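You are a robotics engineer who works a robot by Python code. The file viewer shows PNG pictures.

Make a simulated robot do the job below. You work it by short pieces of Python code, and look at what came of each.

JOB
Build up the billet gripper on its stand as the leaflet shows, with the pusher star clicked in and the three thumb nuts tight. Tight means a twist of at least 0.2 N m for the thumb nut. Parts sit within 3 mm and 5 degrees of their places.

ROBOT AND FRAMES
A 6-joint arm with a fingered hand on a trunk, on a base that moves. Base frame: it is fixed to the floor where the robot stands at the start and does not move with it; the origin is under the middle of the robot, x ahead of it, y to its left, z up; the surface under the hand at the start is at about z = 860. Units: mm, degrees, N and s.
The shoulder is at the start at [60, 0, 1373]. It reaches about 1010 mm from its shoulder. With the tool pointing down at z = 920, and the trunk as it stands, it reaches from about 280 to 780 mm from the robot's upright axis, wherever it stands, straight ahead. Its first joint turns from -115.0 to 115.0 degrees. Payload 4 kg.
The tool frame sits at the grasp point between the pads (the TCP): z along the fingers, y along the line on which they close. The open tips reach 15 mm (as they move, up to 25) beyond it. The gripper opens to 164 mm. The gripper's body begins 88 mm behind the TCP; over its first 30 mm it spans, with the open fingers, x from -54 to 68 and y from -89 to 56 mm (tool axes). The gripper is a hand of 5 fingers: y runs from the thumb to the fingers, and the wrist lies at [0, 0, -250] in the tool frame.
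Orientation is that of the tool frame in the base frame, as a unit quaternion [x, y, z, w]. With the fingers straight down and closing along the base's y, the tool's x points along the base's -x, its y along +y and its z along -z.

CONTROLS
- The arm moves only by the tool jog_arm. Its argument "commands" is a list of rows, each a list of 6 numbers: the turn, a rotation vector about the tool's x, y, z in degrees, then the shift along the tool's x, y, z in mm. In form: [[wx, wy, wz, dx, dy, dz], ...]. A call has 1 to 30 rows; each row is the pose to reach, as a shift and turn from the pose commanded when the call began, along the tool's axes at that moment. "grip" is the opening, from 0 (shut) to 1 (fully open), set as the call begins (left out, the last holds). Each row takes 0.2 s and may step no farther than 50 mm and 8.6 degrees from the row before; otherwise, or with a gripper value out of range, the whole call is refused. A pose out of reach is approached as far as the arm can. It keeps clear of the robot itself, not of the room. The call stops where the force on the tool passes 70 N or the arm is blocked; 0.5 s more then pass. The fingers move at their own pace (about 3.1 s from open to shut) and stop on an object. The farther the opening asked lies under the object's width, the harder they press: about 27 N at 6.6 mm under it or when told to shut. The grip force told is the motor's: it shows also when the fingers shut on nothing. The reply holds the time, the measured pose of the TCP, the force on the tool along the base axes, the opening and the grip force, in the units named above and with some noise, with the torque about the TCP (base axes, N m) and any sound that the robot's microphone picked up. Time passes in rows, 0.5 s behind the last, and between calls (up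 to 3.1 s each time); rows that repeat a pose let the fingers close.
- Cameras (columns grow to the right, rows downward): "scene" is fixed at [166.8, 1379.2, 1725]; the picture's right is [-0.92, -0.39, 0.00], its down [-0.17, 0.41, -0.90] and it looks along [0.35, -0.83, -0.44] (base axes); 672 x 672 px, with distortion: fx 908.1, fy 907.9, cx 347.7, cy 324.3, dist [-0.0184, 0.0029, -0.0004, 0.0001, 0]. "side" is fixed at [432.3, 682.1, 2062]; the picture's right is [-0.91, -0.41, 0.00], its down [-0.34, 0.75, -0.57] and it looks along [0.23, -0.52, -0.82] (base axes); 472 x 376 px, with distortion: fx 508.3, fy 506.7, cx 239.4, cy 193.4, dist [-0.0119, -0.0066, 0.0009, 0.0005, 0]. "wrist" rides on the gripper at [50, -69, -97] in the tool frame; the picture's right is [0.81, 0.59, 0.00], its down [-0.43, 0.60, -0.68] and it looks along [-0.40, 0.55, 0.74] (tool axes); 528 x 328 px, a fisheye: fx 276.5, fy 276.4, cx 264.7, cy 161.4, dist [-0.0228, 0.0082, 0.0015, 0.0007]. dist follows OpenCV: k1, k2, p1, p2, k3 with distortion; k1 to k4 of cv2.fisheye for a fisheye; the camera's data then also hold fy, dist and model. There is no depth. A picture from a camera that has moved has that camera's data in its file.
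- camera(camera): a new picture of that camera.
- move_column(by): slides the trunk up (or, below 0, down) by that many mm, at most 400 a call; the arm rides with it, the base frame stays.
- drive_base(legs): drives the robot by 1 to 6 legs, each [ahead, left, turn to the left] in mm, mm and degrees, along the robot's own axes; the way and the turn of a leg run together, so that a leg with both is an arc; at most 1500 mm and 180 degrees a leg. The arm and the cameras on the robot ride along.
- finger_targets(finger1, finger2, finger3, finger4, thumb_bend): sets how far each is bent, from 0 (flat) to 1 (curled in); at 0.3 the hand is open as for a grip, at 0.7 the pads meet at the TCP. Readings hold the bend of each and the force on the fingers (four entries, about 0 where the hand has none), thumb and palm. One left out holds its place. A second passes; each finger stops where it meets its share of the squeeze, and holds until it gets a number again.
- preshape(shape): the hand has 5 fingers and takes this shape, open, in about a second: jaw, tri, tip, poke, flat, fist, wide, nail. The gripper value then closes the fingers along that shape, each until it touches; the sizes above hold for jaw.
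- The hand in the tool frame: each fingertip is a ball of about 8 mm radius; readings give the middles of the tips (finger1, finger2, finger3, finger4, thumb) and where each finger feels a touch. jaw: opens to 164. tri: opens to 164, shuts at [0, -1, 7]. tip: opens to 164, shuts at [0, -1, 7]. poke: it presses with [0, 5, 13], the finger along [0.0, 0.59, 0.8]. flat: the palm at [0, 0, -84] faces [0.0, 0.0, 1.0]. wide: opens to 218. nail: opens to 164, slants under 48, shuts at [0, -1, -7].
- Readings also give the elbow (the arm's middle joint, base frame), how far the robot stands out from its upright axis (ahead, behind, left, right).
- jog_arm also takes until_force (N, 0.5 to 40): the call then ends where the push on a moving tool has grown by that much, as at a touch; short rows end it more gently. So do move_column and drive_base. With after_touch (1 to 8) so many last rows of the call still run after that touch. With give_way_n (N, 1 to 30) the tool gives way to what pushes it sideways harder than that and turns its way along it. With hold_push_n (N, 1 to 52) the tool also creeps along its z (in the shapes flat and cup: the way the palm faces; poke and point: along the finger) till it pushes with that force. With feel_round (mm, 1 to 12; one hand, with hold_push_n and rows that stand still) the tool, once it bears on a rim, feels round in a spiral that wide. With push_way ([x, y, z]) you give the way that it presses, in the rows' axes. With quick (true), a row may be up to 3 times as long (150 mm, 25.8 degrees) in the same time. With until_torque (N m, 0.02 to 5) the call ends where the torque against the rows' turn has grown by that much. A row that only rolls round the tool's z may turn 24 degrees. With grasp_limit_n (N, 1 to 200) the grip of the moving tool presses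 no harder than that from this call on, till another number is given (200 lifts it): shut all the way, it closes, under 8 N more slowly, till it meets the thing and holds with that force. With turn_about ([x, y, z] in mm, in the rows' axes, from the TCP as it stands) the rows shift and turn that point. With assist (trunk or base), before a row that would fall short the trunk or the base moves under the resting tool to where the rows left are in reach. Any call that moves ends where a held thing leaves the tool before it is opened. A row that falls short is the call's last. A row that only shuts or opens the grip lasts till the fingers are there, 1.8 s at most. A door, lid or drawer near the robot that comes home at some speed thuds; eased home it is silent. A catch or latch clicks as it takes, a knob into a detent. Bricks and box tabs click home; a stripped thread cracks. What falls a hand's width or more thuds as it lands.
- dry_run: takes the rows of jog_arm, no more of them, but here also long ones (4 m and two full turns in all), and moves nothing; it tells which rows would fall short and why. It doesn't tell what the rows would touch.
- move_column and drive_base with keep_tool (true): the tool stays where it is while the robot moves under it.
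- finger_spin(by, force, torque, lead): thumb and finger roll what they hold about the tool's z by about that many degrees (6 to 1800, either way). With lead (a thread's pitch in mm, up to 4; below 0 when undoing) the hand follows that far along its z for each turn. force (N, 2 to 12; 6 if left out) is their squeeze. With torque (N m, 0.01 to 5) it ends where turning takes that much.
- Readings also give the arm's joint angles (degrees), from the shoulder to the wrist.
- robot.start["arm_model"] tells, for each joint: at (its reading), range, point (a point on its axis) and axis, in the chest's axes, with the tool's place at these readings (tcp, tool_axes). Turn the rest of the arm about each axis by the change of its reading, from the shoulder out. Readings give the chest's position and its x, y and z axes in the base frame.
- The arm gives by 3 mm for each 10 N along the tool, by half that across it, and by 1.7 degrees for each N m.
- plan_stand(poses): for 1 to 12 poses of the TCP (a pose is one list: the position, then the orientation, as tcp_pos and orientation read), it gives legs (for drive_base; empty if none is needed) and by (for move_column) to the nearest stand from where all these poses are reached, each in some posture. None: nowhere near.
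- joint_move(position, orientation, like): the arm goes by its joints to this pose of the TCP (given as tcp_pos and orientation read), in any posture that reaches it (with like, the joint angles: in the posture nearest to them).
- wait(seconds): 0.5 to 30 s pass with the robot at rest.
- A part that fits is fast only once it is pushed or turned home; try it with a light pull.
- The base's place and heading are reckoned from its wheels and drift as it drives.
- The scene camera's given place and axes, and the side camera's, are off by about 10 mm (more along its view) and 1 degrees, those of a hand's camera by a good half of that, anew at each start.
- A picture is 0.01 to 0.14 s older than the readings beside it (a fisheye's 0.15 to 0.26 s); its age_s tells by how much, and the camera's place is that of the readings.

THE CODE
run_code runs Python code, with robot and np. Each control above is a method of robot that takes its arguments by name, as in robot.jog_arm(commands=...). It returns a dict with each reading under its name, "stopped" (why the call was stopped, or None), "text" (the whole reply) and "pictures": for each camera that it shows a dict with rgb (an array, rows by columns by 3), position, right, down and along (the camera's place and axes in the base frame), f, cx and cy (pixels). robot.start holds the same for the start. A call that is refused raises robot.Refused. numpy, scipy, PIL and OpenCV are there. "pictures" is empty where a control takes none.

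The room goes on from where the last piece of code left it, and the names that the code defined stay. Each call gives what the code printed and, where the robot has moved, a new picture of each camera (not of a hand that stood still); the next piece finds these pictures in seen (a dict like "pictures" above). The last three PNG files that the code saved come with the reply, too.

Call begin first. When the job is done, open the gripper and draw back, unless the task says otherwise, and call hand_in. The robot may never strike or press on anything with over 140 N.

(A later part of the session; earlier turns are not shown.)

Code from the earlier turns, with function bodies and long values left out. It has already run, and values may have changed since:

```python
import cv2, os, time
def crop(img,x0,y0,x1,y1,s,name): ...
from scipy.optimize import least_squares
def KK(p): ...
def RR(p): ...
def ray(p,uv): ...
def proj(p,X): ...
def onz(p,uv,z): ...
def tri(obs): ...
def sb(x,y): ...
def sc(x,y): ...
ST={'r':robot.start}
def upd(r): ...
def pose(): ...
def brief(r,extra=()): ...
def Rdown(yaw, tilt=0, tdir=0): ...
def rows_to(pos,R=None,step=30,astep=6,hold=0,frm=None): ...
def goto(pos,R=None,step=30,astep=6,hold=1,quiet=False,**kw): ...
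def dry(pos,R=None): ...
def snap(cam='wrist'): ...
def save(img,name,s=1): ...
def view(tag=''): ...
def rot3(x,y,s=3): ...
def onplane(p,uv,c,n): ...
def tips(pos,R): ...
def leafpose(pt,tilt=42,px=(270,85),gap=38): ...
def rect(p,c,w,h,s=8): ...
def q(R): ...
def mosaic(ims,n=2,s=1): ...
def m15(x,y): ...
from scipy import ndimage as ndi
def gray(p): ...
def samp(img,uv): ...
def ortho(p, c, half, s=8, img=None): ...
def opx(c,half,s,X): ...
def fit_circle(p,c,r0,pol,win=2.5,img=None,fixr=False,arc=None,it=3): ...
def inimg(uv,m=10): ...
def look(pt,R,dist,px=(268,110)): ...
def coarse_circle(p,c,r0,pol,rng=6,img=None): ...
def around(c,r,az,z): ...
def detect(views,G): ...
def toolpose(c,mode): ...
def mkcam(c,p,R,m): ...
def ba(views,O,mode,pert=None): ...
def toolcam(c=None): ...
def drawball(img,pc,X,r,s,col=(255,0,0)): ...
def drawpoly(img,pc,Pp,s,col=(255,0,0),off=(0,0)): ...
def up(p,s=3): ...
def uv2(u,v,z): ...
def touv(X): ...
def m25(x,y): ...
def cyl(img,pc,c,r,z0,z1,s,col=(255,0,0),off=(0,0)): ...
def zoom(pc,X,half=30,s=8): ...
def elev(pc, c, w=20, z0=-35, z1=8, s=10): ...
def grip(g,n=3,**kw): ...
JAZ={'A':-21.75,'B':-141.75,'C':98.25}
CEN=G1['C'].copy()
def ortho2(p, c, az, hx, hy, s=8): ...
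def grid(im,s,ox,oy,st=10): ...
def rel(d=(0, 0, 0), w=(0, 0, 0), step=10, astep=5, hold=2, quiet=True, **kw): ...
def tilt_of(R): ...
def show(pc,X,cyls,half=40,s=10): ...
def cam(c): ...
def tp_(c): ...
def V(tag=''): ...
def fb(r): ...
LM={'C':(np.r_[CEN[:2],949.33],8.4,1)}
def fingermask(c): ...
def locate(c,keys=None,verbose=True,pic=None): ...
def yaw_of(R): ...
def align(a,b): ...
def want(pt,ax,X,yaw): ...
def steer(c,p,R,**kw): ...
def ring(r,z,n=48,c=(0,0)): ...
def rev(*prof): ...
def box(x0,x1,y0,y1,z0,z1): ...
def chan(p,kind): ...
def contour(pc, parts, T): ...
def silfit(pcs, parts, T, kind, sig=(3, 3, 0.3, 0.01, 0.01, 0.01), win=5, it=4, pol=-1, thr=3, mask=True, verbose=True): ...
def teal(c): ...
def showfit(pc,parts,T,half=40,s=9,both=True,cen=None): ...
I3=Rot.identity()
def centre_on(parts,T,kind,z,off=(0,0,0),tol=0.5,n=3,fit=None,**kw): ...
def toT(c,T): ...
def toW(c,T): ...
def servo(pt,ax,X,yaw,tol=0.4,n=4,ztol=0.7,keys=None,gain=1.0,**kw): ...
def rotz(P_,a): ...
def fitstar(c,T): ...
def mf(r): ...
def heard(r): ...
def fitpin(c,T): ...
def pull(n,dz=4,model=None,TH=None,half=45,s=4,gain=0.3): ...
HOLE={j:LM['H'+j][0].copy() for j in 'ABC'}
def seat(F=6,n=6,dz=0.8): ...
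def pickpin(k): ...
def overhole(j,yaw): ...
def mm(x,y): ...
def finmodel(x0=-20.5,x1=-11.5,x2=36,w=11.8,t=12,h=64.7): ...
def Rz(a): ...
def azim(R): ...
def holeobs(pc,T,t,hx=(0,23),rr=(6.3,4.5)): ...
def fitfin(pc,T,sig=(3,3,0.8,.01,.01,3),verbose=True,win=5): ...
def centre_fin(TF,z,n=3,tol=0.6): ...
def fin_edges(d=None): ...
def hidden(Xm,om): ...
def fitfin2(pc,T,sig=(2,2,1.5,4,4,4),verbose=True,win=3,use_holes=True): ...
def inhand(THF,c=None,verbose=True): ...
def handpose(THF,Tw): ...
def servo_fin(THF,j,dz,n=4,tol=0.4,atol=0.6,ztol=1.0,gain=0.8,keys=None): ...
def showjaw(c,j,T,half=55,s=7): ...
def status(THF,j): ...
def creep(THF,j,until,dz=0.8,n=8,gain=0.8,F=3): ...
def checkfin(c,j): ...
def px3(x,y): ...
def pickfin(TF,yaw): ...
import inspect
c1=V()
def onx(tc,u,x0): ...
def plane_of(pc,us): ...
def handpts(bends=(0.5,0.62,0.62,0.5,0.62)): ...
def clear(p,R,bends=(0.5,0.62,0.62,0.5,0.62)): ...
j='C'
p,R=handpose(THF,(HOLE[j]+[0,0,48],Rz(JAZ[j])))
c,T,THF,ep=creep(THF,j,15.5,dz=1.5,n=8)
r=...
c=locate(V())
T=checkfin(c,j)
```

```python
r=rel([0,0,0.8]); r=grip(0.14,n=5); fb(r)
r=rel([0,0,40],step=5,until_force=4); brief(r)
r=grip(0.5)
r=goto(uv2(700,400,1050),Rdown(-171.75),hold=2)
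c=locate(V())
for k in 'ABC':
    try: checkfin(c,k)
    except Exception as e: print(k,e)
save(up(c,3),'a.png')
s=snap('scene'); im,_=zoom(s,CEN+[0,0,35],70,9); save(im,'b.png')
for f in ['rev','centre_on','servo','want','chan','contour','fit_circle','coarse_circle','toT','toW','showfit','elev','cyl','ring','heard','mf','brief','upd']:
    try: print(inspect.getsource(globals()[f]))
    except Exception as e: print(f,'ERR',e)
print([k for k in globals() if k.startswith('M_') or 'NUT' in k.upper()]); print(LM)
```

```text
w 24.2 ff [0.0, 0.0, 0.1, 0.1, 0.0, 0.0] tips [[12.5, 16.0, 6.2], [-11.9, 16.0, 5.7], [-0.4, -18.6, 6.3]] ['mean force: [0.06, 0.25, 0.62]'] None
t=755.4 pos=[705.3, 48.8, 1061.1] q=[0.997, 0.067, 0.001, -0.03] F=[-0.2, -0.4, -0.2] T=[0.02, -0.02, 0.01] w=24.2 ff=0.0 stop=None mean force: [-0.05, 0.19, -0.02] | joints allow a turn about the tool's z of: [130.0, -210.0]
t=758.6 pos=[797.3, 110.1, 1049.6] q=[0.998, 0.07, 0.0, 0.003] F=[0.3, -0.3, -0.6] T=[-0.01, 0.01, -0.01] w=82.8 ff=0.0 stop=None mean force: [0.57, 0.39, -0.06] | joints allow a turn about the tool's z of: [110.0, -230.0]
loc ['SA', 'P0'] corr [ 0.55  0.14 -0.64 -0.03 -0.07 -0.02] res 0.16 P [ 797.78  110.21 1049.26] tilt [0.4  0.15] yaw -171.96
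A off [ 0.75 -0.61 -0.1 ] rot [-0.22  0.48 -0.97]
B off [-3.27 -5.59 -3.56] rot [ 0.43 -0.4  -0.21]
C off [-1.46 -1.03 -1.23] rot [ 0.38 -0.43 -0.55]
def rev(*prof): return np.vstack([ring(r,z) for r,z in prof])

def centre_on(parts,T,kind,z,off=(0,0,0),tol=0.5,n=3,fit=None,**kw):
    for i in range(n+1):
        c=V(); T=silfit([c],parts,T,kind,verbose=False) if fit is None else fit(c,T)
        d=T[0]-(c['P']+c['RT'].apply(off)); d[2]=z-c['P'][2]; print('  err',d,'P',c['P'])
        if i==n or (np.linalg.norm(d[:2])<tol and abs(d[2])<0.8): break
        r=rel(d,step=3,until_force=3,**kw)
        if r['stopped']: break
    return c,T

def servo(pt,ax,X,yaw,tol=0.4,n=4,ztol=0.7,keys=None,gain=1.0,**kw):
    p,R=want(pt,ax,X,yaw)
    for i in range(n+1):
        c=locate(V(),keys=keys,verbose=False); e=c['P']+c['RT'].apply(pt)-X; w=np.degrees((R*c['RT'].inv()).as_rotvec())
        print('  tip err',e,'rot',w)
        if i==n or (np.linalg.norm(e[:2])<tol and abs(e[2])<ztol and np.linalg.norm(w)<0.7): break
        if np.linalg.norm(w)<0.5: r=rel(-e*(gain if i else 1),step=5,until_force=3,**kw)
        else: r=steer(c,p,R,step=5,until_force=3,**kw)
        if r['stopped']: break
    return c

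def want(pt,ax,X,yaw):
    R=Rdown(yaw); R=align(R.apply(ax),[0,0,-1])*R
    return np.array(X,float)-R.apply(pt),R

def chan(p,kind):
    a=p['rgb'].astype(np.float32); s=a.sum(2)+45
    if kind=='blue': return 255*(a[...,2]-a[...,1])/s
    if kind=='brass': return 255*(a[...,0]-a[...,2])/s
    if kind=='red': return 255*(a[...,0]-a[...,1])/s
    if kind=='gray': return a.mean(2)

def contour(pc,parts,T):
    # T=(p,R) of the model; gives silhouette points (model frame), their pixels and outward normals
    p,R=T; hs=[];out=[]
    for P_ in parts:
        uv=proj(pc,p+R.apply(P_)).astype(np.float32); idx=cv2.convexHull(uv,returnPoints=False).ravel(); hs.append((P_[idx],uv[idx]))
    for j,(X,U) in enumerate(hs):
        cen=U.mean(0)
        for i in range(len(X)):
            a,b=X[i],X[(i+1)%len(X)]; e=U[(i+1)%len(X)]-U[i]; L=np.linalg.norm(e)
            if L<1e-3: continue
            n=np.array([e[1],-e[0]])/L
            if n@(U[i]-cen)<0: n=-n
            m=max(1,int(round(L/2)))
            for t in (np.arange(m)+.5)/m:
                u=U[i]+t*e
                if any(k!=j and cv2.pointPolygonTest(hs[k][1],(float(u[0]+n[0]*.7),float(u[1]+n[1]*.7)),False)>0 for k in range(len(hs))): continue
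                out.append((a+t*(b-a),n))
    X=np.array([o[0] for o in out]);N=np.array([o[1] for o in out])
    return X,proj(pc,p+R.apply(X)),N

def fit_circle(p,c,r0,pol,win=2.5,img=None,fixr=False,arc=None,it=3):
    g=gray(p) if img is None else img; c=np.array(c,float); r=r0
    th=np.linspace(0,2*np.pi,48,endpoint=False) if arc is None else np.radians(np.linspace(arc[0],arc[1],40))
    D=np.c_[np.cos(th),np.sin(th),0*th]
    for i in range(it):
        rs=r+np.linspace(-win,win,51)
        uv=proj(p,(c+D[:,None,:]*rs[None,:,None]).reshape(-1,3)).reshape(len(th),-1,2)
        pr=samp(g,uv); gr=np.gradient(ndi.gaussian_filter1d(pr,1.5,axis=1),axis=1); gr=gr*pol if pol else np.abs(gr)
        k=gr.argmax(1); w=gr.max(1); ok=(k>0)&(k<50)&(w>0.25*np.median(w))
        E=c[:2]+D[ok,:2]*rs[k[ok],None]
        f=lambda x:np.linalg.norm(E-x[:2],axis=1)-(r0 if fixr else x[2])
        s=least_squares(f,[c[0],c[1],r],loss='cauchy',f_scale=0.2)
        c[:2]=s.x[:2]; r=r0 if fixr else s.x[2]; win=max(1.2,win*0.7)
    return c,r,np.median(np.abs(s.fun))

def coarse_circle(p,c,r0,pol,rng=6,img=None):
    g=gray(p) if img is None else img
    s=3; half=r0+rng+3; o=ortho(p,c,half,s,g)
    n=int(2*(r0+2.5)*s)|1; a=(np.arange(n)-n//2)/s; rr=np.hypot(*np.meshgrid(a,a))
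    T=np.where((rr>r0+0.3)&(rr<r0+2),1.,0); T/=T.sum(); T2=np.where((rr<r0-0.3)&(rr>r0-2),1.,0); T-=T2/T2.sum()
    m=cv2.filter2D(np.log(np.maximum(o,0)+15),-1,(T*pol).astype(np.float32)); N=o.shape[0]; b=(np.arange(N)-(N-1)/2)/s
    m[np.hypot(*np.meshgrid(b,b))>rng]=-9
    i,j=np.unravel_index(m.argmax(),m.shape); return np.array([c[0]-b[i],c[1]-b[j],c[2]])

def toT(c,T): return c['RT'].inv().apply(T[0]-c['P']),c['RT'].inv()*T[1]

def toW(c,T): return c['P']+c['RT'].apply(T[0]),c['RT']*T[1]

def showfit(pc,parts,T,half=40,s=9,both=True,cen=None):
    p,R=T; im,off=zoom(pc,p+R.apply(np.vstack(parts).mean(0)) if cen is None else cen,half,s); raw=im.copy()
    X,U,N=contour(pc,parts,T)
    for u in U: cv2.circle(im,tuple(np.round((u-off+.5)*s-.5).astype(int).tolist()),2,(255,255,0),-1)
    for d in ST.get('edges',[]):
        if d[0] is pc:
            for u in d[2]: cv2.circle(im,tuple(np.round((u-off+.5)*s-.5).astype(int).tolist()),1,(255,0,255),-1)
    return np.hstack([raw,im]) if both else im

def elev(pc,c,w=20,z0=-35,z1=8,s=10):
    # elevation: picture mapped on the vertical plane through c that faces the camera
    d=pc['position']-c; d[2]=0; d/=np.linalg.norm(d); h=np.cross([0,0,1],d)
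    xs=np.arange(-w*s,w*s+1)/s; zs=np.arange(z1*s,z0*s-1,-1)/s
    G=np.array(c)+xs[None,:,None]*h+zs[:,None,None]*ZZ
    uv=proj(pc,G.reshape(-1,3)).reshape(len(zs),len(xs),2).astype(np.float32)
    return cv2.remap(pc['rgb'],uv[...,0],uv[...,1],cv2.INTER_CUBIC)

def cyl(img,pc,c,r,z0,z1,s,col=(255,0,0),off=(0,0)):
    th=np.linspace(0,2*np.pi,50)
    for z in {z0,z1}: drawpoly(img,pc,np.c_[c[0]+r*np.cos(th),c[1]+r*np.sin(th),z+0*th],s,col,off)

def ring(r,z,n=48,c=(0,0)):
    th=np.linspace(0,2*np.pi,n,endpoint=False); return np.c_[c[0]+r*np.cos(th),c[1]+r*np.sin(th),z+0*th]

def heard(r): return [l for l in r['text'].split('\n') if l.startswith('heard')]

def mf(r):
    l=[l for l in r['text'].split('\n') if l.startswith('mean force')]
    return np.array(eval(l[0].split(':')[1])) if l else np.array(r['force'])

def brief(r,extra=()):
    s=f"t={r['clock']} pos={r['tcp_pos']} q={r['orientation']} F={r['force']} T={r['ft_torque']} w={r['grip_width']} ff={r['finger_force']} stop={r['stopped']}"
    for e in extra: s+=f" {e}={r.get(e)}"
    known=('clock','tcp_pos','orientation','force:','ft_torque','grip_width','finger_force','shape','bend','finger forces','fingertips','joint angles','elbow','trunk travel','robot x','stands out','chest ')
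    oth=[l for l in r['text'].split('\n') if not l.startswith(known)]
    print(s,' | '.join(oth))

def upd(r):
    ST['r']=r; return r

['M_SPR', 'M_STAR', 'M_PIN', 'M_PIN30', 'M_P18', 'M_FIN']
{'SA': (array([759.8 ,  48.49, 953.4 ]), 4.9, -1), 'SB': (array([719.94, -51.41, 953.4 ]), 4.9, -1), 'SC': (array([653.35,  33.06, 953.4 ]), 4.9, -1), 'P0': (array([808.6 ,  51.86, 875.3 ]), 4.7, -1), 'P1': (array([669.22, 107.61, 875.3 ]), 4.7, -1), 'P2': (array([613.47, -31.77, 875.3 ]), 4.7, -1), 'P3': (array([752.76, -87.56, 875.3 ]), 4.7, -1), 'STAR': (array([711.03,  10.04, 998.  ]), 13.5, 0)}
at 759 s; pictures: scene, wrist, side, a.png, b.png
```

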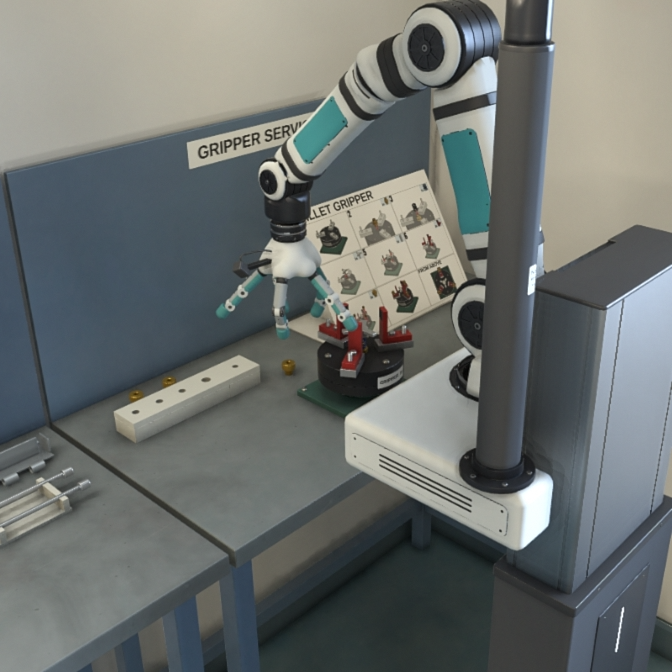

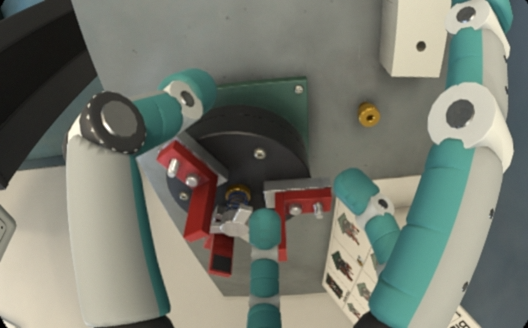

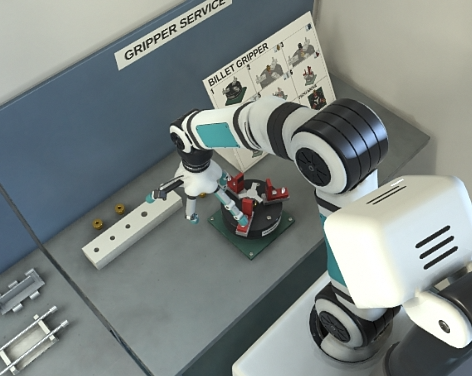

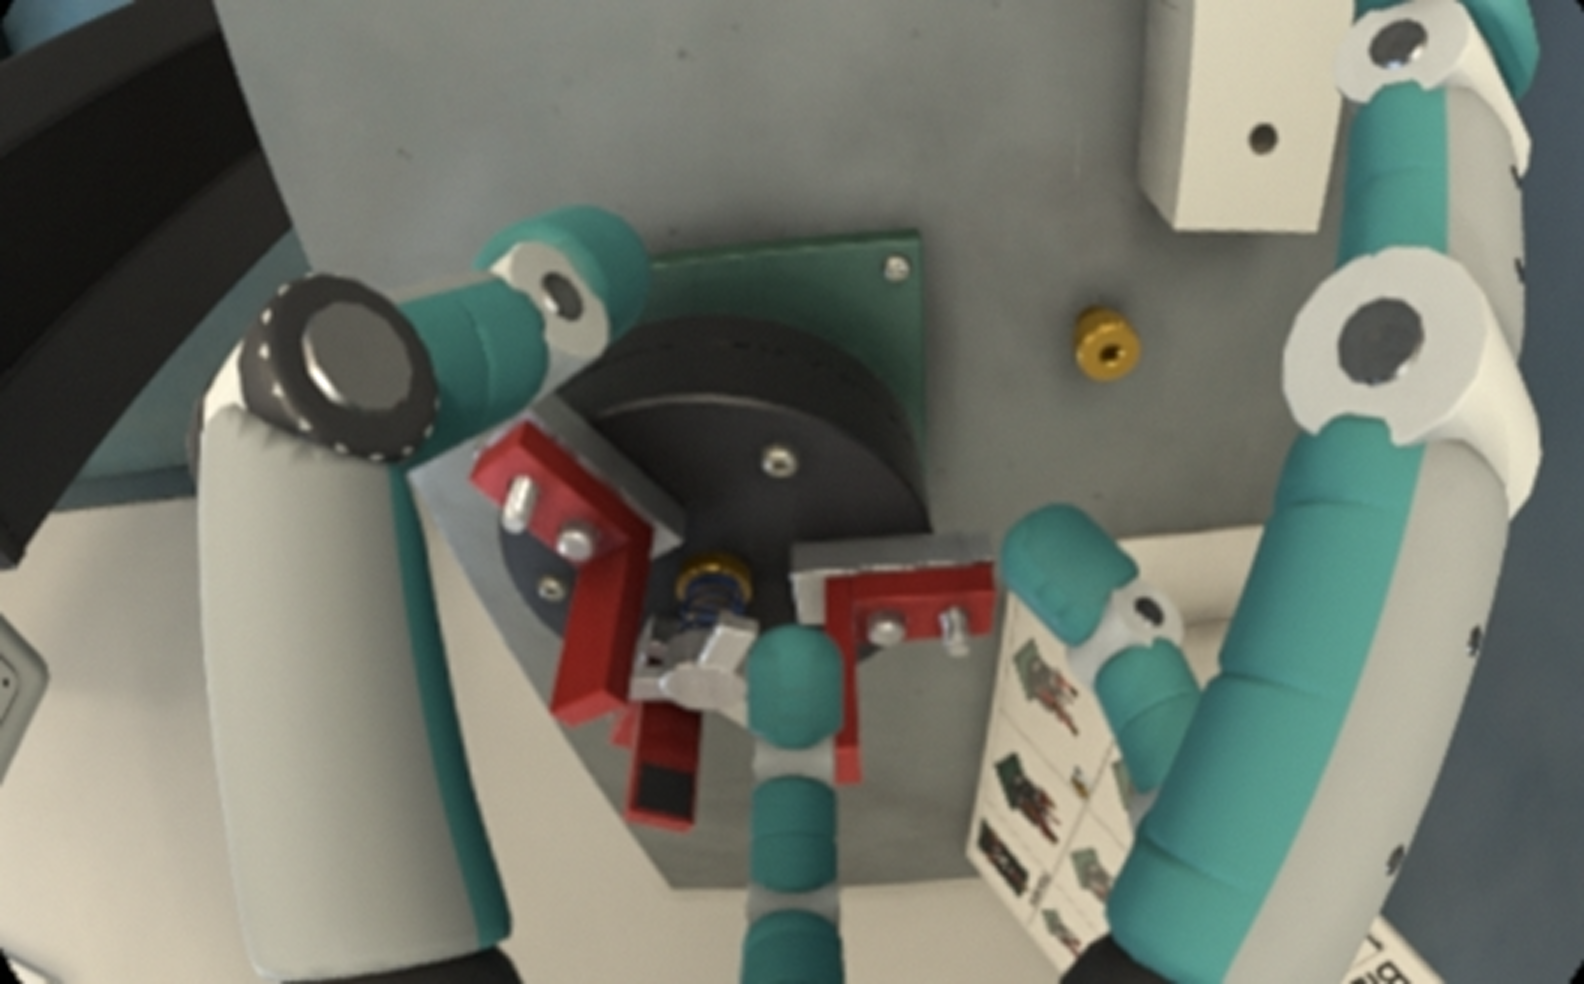

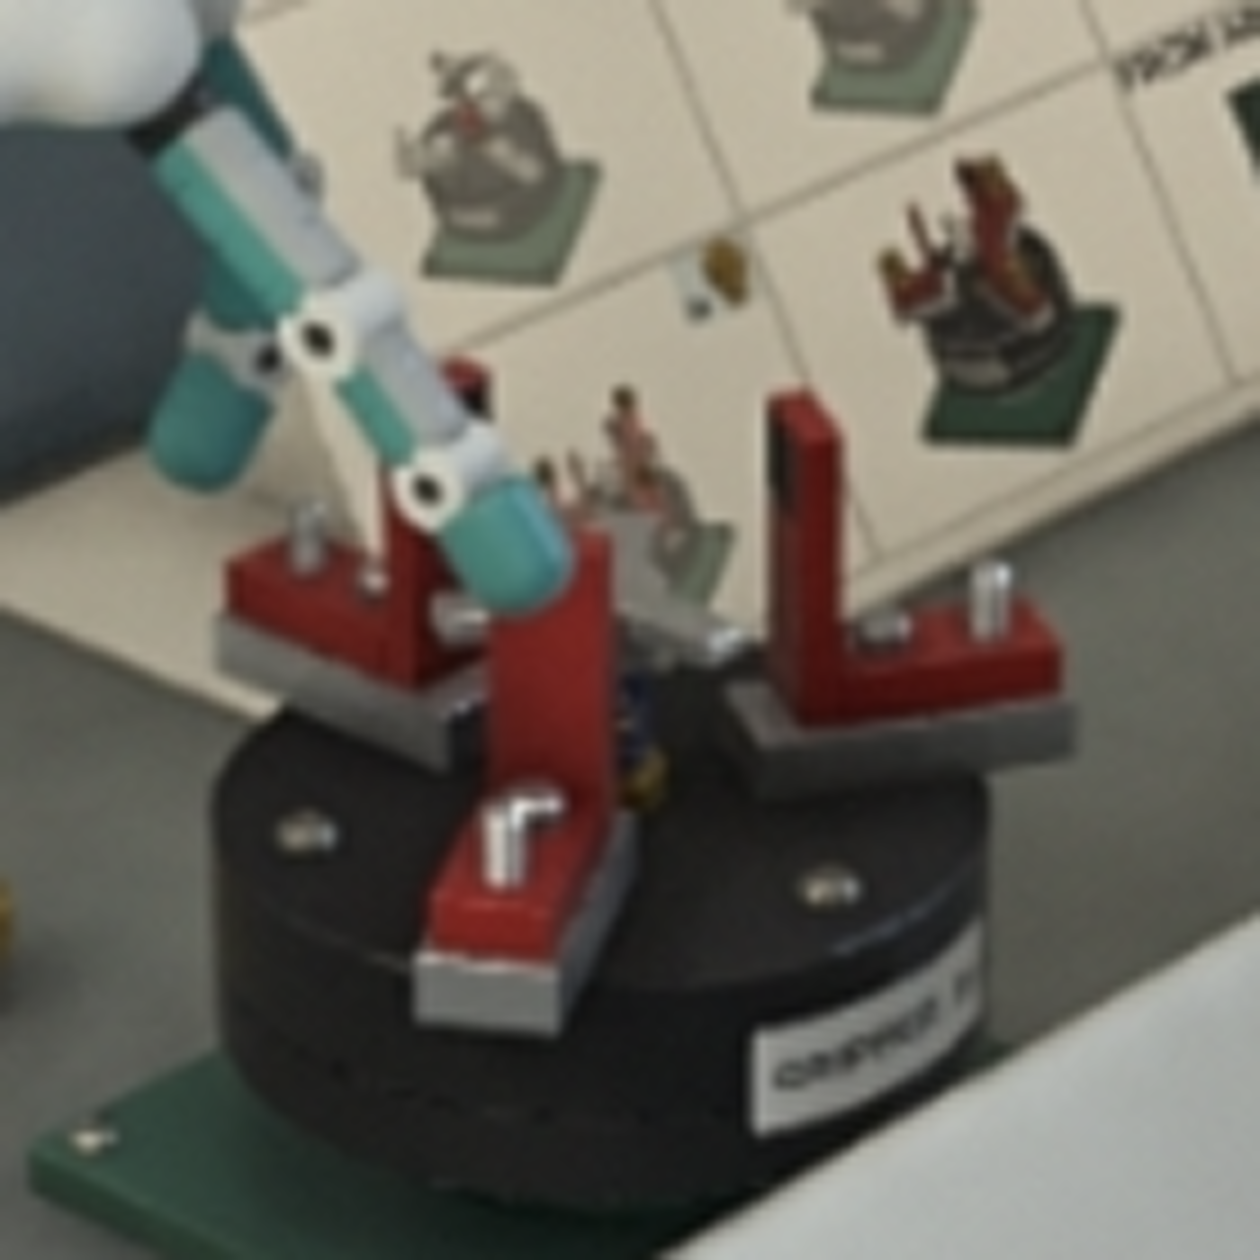

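```python
r=goto(uv2(730,500,1030),Rdown(-111.75),hold=1)
r=grip(0.35,n=6)
ims=[]
for b in (0.8,1.0):
    r=upd(robot.finger_targets(finger1=b,finger4=b,finger2=0.5,finger3=0.5,thumb_bend=0.5))
    for k in range(3):
        r=upd(robot.wait(seconds=2)); 
        if k==1: r=upd(robot.finger_targets(finger1=b,finger4=b))
    print(b,r['bend'],r['fingertips'],r['finger forces'])
    s=snap('scene'); ims.append(zoom(s,np.array(r['tcp_pos'])+[0,0,50],65,5)[0]); c=V(); ims.append(cv2.resize(c['rgb'][:,100:428],(650,650)))
save(mosaic(ims,2),'a.png')
```

```text
t=761.4 pos=[864.9, 196.3, 1032.5] q=[0.828, 0.56, 0.002, -0.001] F=[-0.7, -0.1, 1.3] T=[0.0, 0.0, 0.02] w=82.8 ff=0.0 stop=None joints allow a turn about the tool's z of: [160.0, -180.0]
0.8 [0.72, 0.5, 0.5, 0.8, 0.5] [[5.5, -5.3, 1.1], [29.0, 39.6, 7.2], [-27.8, 38.6, 6.6], [7.5, 6.2, -9.3], [0.5, -48.6, 6.5]] [0.0, 0.0, 0.0, 0.0, 0.1, 0.0]
1.0 [0.87, 0.5, 0.5, 1.0, 0.5] [[-14.7, 4.3, -22.0], [29.0, 39.6, 7.2], [-27.8, 38.6, 6.6], [20.0, 7.0, -49.3], [0.5, -48.6, 6.5]] [0.0, 0.0, 0.0, 0.1, 0.0, 0.0]
at 780 s; pictures: scene, wrist, side, a.png
```

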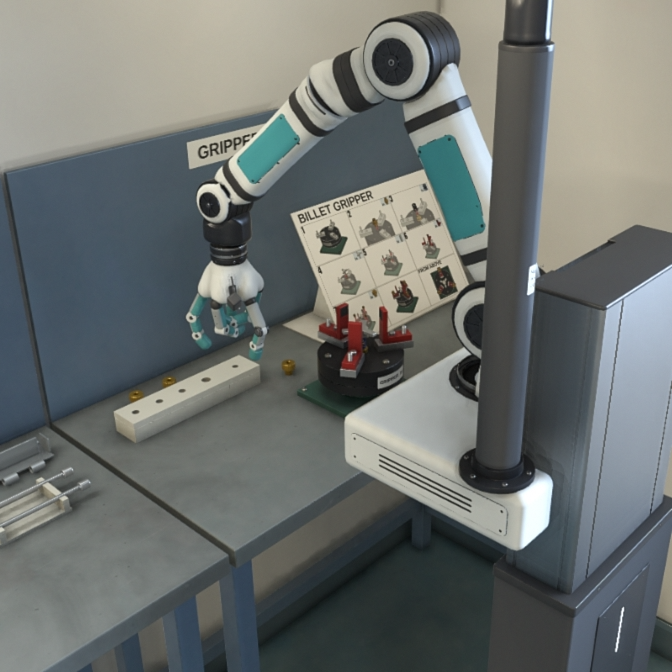

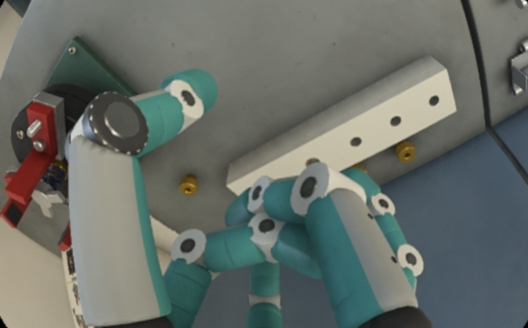

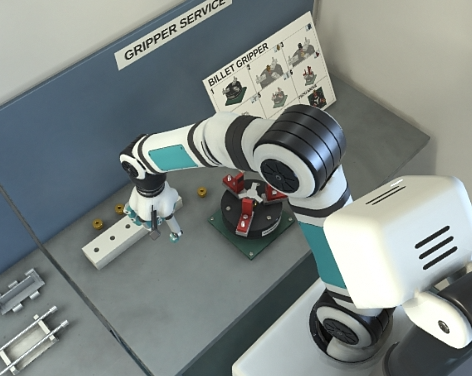

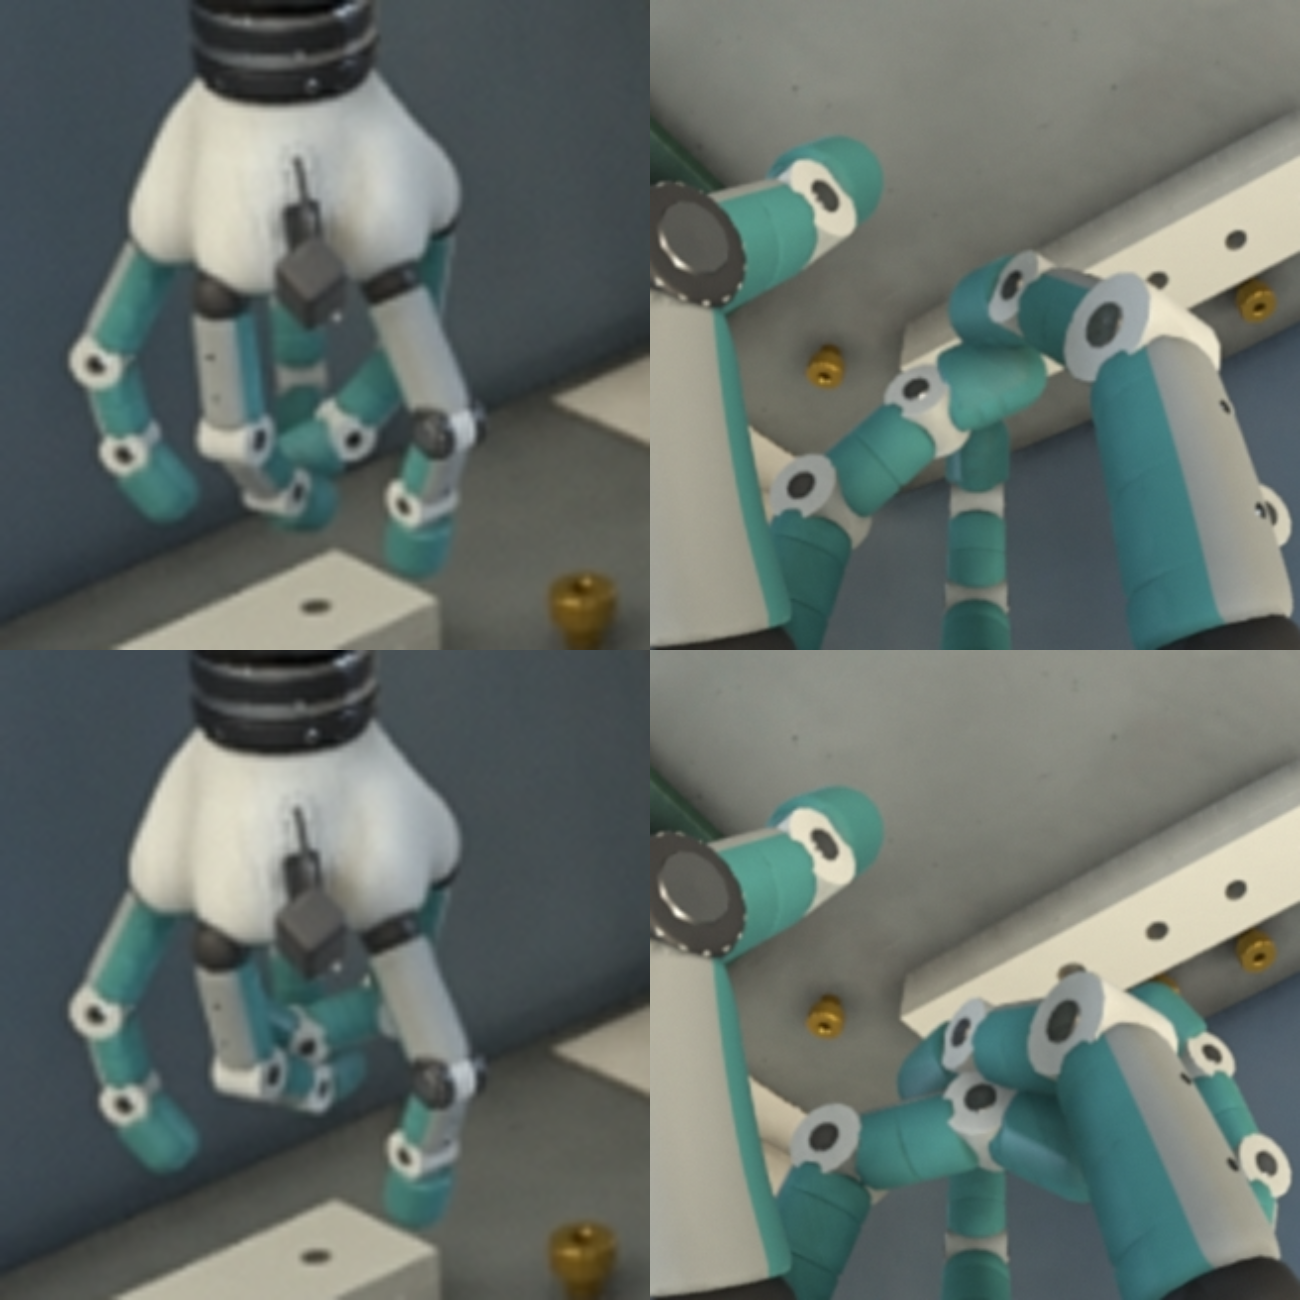

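```python
def fingers(w=2,**kw):
    r=upd(robot.finger_targets(**kw))
    if w: r=upd(robot.wait(seconds=w))
    return r
r=fingers(3,finger1=0.48,finger2=0.57,finger3=0.57,thumb_bend=0.57); r=fingers(1,finger1=0.48,finger4=1.0); print(r['bend'],r['fingertips'],r['finger forces'])
NA=np.array([870.6,-15.2,860.4])
r=goto(uv2(800,400,1060),Rdown(-183.75),quiet=True)
r=goto(uv2(830,400,960),Rdown(-183.75),hold=2); n1=V()
r=goto([NA[0]+4,NA[1],960],Rdown(-183.75),step=10,quiet=True,until_force=3)
r=goto([NA[0]+4,NA[1],925],Rdown(-183.75),step=6,hold=2,until_force=3); n2=V()
save(np.hstack([elev(n1,NA+[0,0,25],20,-32,10,15),elev(n2,NA+[0,0,25],20,-32,10,15)]),'a.png')
save(np.hstack([zoom(n1,NA+[0,0,15],35,10)[0],zoom(n2,NA+[0,0,15],35,10)[0]]),'b.png')
```

```text
[0.48, 0.56, 0.56, 1.0, 0.56] [[49.8, -15.7, 7.0], [22.0, 30.2, 7.0], [-21.6, 29.1, 6.8], [19.7, 5.0, -47.0], [0.5, -37.7, 7.0]] [0.0, 0.1, 0.0, 0.0, 0.0, 0.1]
t=790.4 pos=[920.0, 65.0, 956.9] q=[1.0, -0.03, 0.001, 0.0] F=[-0.7, -0.5, -0.5] T=[-0.02, 0.0, 0.02] w=39.3 ff=0.0 stop=None mean force: [0.6, 0.22, -0.46] | joints allow a turn about the tool's z of: [100.0, -240.0]
t=796.4 pos=[874.8, -15.5, 925.1] q=[0.999, -0.034, 0.001, 0.0] F=[-0.6, -0.9, -0.4] T=[-0.01, -0.01, -0.03] w=39.3 ff=0.0 stop=None mean force: [-0.63, -0.07, 0.04] | joints allow a turn about the tool's z of: [110.0, -230.0]
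at 796 s; pictures: scene, wrist, side, a.png, b.png
```

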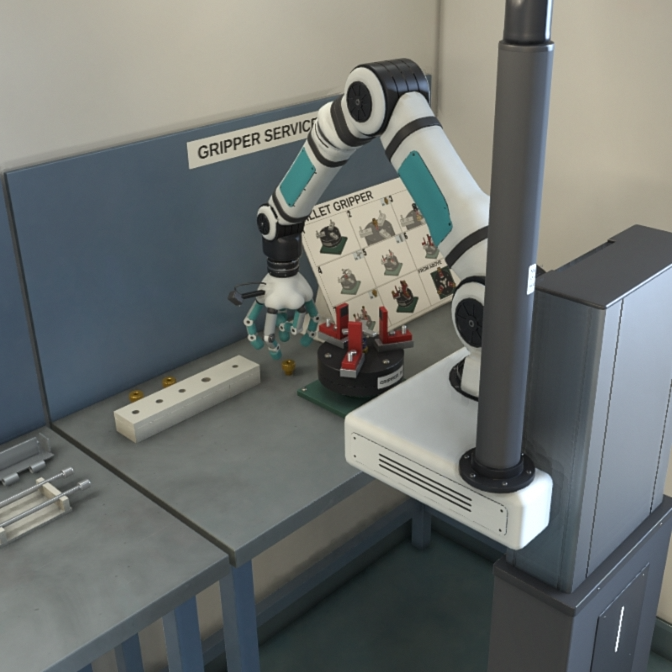

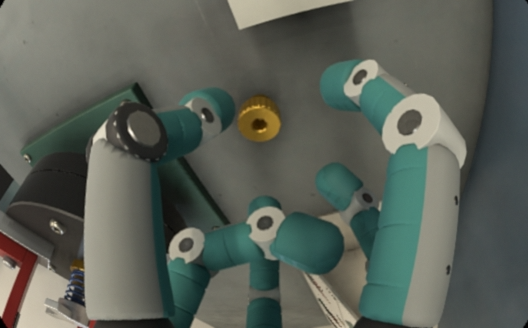

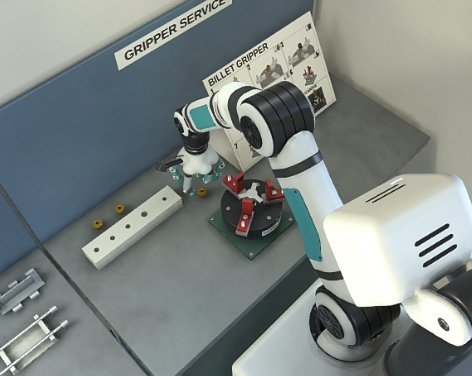

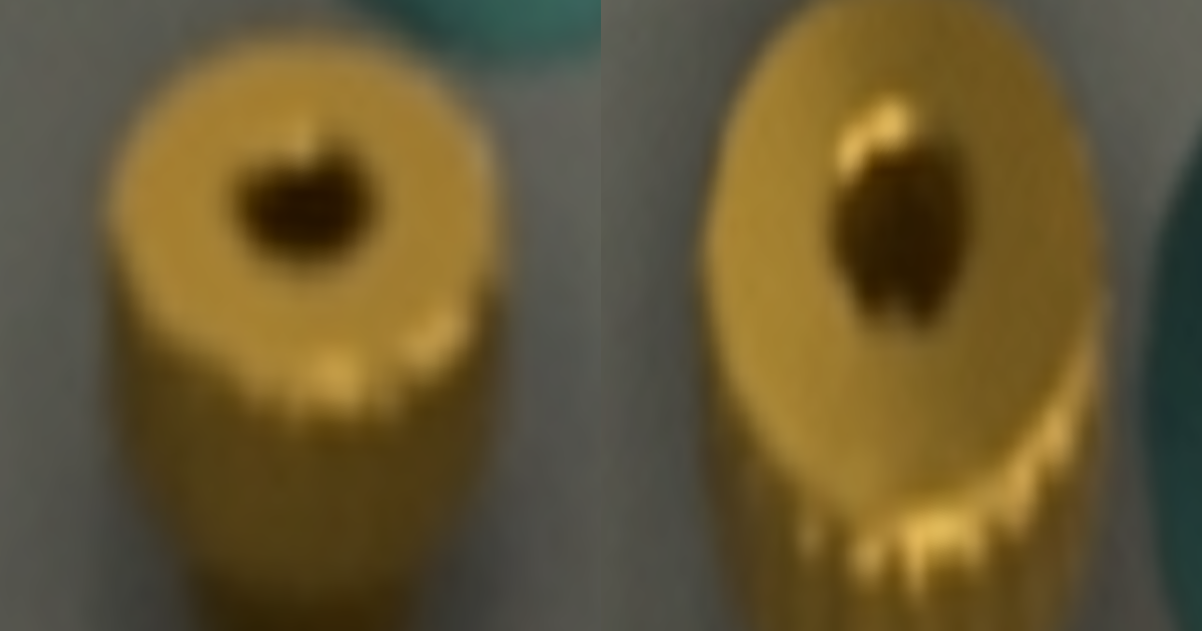

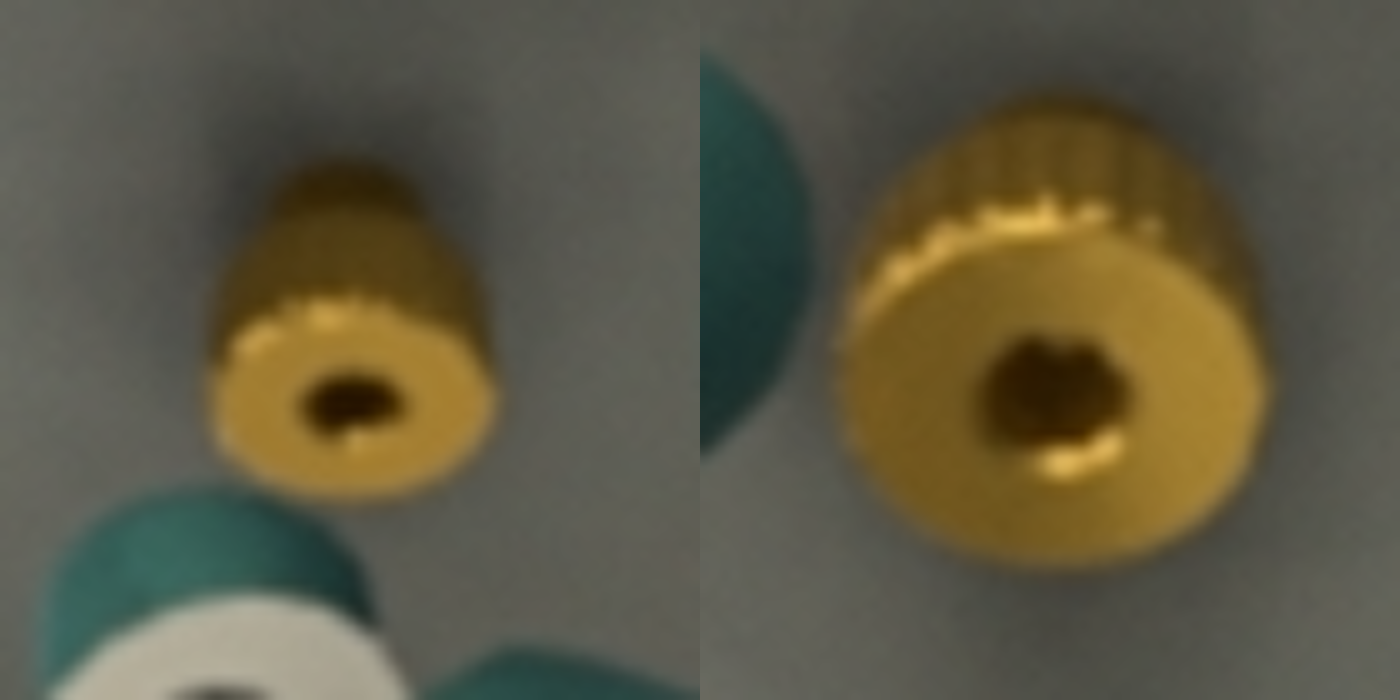

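```python
def mnut(R1,z1,H,R2): return [rev((R1-0.7,z1),(R1,z1+0.7),(R1,H-0.7),(R1-0.7,H)),rev((R2-0.5,0),(R2,0.5),(R2,z1))]
def edges_col(pc,parts,T,win=3):
    X,U,N=contour(pc,parts,T); ts=np.linspace(-win,win,int(win*8)+1); S=U[:,None]+N[:,None]*ts[None,:,None]
    a=pc['rgb'].astype(np.float32); g=a[...,0]-a[...,2]
    pr=ndi.gaussian_filter1d(samp(g,S),2,axis=1); gr=-np.gradient(pr,ts,axis=1); jj=gr.argmax(1); E=S[np.arange(len(S)),jj]
    m=ndi.binary_dilation(teal(pc),iterations=2).astype(float)
    ok=(jj>0)&(jj<len(ts)-1)&(gr.max(1)>4)&(ndi.map_coordinates(m,[E[:,1],E[:,0]],order=0,mode='nearest')<.5)
    return X[ok],E[ok],N[ok]
def sdist(pc,parts,T,E):
    hs=[cv2.convexHull(proj(pc,T[0]+T[1].apply(P_)).astype(np.float32)*64) for P_ in parts]
    return np.array([max(cv2.pointPolygonTest(h,(float(e[0]*64),float(e[1]*64)),True) for h in hs)/64 for e in E])
x=np.array([870.6,-15.2,13,12,24.5,7.5,0,0,0,0])
views=[n2,n1,c1]
for it in range(4):
    Ts=lambda x:[(np.array([x[0],x[1],860.4])+o,I3) for o in ([0,0,0],[x[6],x[7],0],[x[8],x[9],0])]
    Es=[edges_col(pc,mnut(*x[2:6]),T_,4 if it==0 else 2.5)[1] for pc,T_ in zip(views,Ts(x))]
    f=lambda x:np.concatenate([sdist(pc,mnut(*x[2:6]),T_,E) for pc,T_,E in zip(views,Ts(x),Es)]+[x[6:]/3])
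    s=least_squares(f,x,loss='soft_l1',f_scale=0.3,diff_step=None,x_scale=1,jac=lambda x:np.array([(f(x+d*0.05)-f(x-d*0.05))/0.1 for d in np.eye(len(x))]).T); x=s.x; print(x,np.median(np.abs(s.fun)))
ST['edges']=[(pc,None,E,None) for pc,E in zip(views,Es)]
save(np.hstack([showfit(pc,mnut(*x[2:6]),T_,30,8,both=False) for pc,T_ in zip(views,Ts(x))]),'a.png')
print(fit_circle(n2,[x[0],x[1],860.4+x[4]],4.2,1))
```

```text
[872.6  -12.94  12.25  12.01  26.02   7.1    0.05   1.18  -1.68  -1.98] 0.3082301310925587
[872.74 -12.72  12.43  12.49  25.72   7.32  -0.17   0.85  -2.28  -3.27] 0.2527275622157141
[872.8  -12.62  12.41  12.59  25.89   7.2   -0.15   0.89  -2.46  -3.47] 0.24946589774037162
[872.74 -12.69  12.44  12.58  25.76   7.28  -0.17   0.87  -2.42  -3.41] 0.2409706083904034
(array([873.49, -12.04, 886.16]), np.float64(4.100680639505816), np.float64(0.10858414564805141))
at 796 s; pictures: a.png
```

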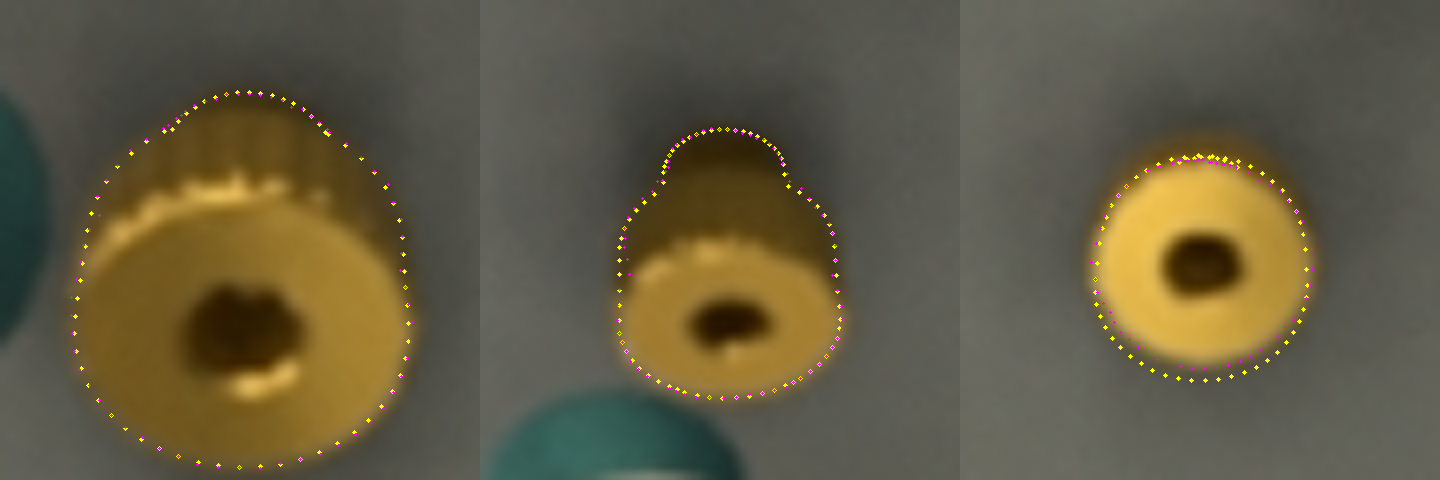

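```python
M_NUT=mnut(12.7,12.6,25.8,7.4)
def fitnut(c,T,sig=(3,3,0.5,.01,.01,.01),win=5,verbose=True):
    T=silfit([c],M_NUT,T,'brass',sig=sig,win=win,verbose=False,thr=4)
    _,X,E,N=ST['edges'][0]; res=((proj(c,T[0]+T[1].apply(X))-E)*N).sum(1)
    if verbose: print('  nut',T[0],'up',(T[1].apply([0,0,1])[:2]*57.3).round(1),'n',len(X),'med',np.median(res).round(2),'mad',np.median(np.abs(res)).round(2))
    return T
TN=fitnut(n2,(np.array([872.7,-12.7,860.4]),I3))
r=fingers(1.5,finger2=0.59,finger3=0.59,thumb_bend=0.59); print(r['fingertips'])
ft=lambda c,T:fitnut(c,(np.r_[T[0][:2],860.4],I3))
c,TN=centre_on(M_NUT,TN,'brass',905,fit=ft,n=1)
c,TN=centre_on(M_NUT,TN,'brass',888,fit=ft,n=3)
fb(ST['r'])
T2=fitnut(c,TN,sig=(2,2,1,5,5,.01))
save(showfit(c,M_NUT,T2,45,8),'a.png')
```

```text
nut [872.91 -12.85 860.41] up [ 0. -0.] n 69 med -0.0 mad 0.26
[[49.8, -15.7, 7.0], [17.6, 25.2, 7.5], [-18.9, 24.3, 6.8], [19.7, 5.0, -47.0], [-0.1, -30.7, 6.4]]
  nut [872.95 -12.88 860.25] up [ 0. -0.] n 57 med 0.0 mad 0.25
  err [ -1.45   3.08 -20.11] P [874.4  -15.96 925.11]
  nut [872.83 -12.53 860.6 ] up [ 0. -0.] n 68 med -0.0 mad 0.26
  err [-0.56  0.66 -1.96] P [873.38 -13.19 906.96]
  nut [872.82 -12.47 860.59] up [ 0. -0.] n 68 med -0.0 mad 0.25
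  err [ -0.57   0.71 -18.96] P [873.38 -13.19 906.96]
  nut [873.25 -12.83 861.59] up [ 0. -0.] n 81 med -0.21 mad 0.3
  err [0.6  0.79 0.14] P [872.65 -13.62 887.86]
  nut [874.01 -12.33 861.85] up [0. 0.] n 76 med -0.25 mad 0.41
  err [-0.18 -0.29 -0.01] P [874.19 -12.03 888.01]
   w 37.2 ff [0.0, 0.0, 0.1, 0.0, 0.0, 0.0] tips [[17.6, 25.2, 7.5], [-18.9, 24.3, 6.8], [-0.1, -30.7, 6.4]] ['mean force: [0.41, -0.22, 0.31]'] None
  nut [874.01 -11.8  862.98] up [2.5 1.5] n 78 med 0.01 mad 0.25
at 804 s; pictures: scene, wrist, side, a.png
```

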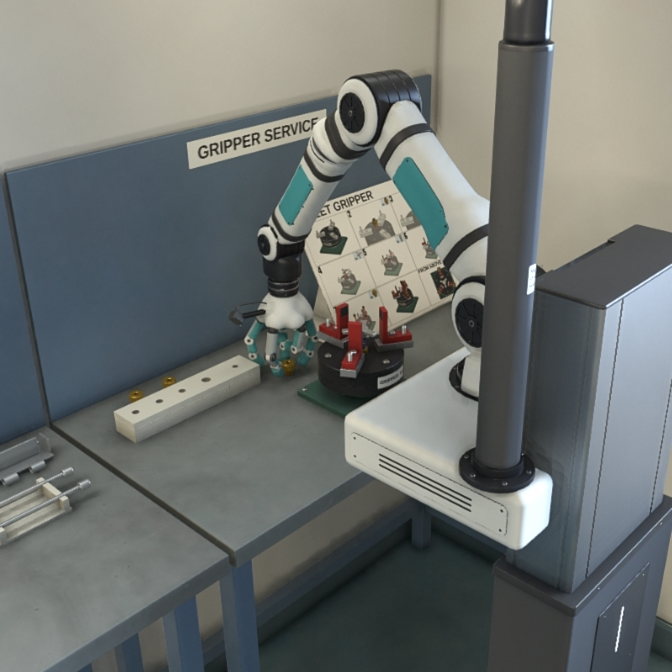

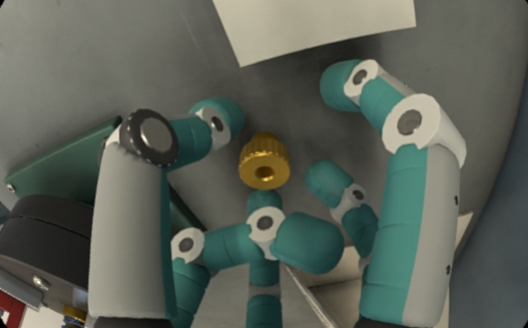

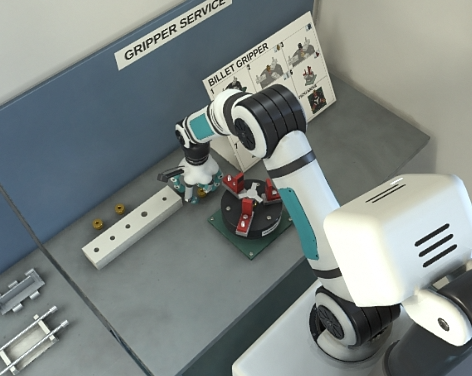

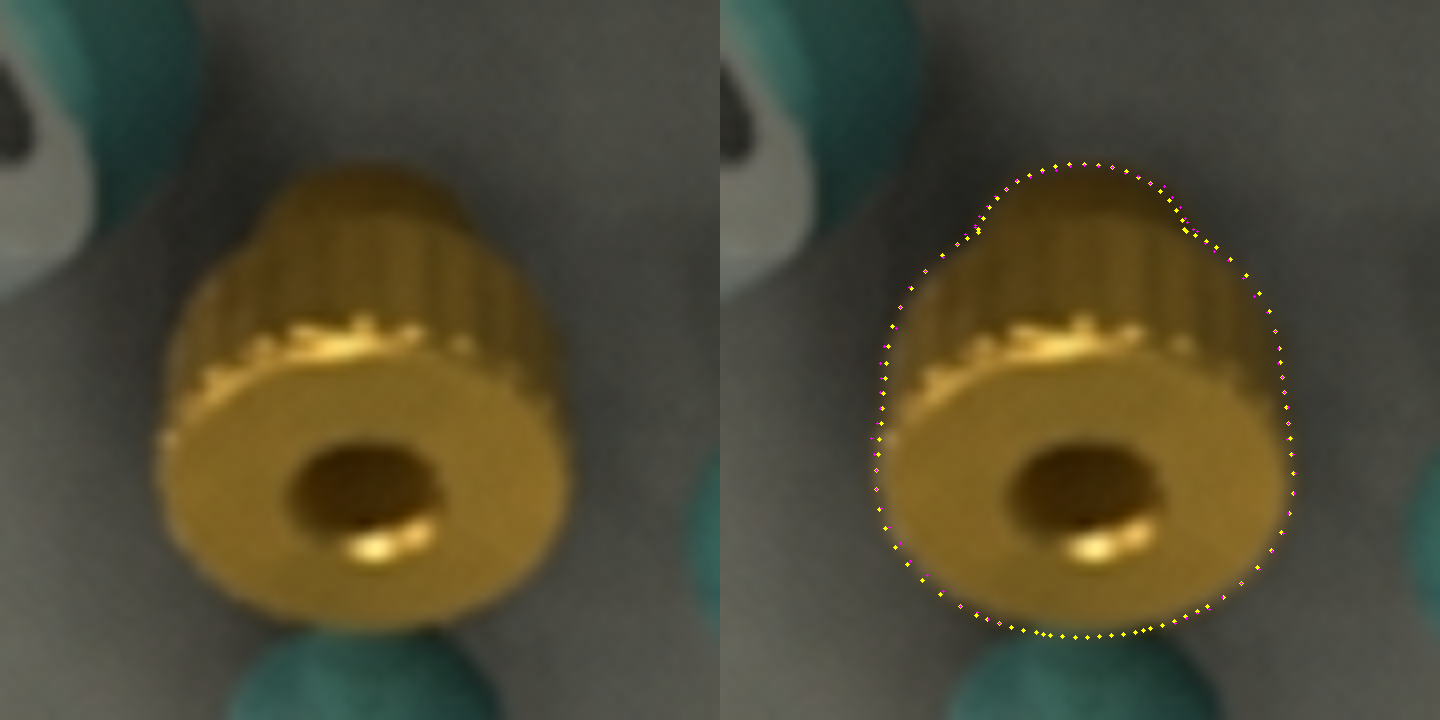

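```python
c0=c
r=fingers(0.5,finger2=0.62,finger3=0.62,thumb_bend=0.62); fb(r)
r=fingers(1.5,finger2=0.74,finger3=0.74,thumb_bend=0.74); fb(r); print(r['bend'])
ca=V()
r=rel([0,0,10],step=2); fb(r)
cb=V()
r=rel([0,0,15],step=5); fb(r)
cc=V()
save(np.hstack([zoom(k,k['P']+k['RT'].apply([0,0,10]),42,6)[0] for k in (c0,ca,cc)]),'a.png')
for k in (c0,ca,cb,cc):
    T=fitnut(k,(k['P']+k['RT'].apply([0,0,26.5]),I3),sig=(2,2,0.5,5,5,.01),verbose=False); TH=toT(k,T); print(TH[0],(TH[1].apply([0,0,-1])[:2]*57.3).round(1))
```

```text
w 35.9 ff [0.0, 0.0, 0.0, 0.0, 0.0, 0.0] tips [[15.2, 20.1, 6.7], [-15.1, 20.6, 6.9], [-0.1, -23.7, 6.8]] ['mean force: [-0.21, -0.02, 0.03]'] None
   w 35.7 ff [0.0, 3.2, 3.0, 0.0, 7.2, 0.0] tips [[12.0, 17.3, 9.9], [-14.7, 17.7, 11.3], [0.1, -11.4, 9.1]] ['mean force: [-0.18, 1.76, 4.12]', 'touch: [-, [8.6, 13.0, 9.1], [-9.5, 13.8, 11.0], -, [-1.4, -5.8, 8.7]]'] None
[0.48, 0.62, 0.61, 1.0, 0.7]
   w 35.7 ff [0.0, 3.4, 2.8, 0.0, 5.8, 0.0] tips [[13.3, 17.8, 10.1], [-14.7, 17.7, 11.3], [0.1, -10.5, 8.7]] ['mean force: [-0.02, 0.13, -0.2]', 'touch: [-, [8.9, 13.7, 9.8], [-9.0, 13.6, 10.7], -, [-0.9, -5.7, 8.7]]'] None
   w 35.7 ff [0.0, 3.4, 2.8, 0.1, 5.8, 0.0] tips [[13.3, 17.8, 10.1], [-14.7, 17.7, 11.3], [0.1, -10.5, 8.7]] ['mean force: [-0.81, -0.22, -0.66]', 'touch: [-, [9.0, 14.0, 9.7], [-8.3, 14.8, 10.8], -, [-0.9, -5.9, 9.1]]'] None
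[-0.34  0.01 25.41] [-2.2  1.6]
[ 0.78  3.09 26.56] [-1.6  3.1]
[ 0.86  2.73 26.73] [-1.9  1.5]
[ 0.78  2.44 26.71] [-1.7  0.5]
at 810 s; pictures: scene, wrist, side, a.png
```

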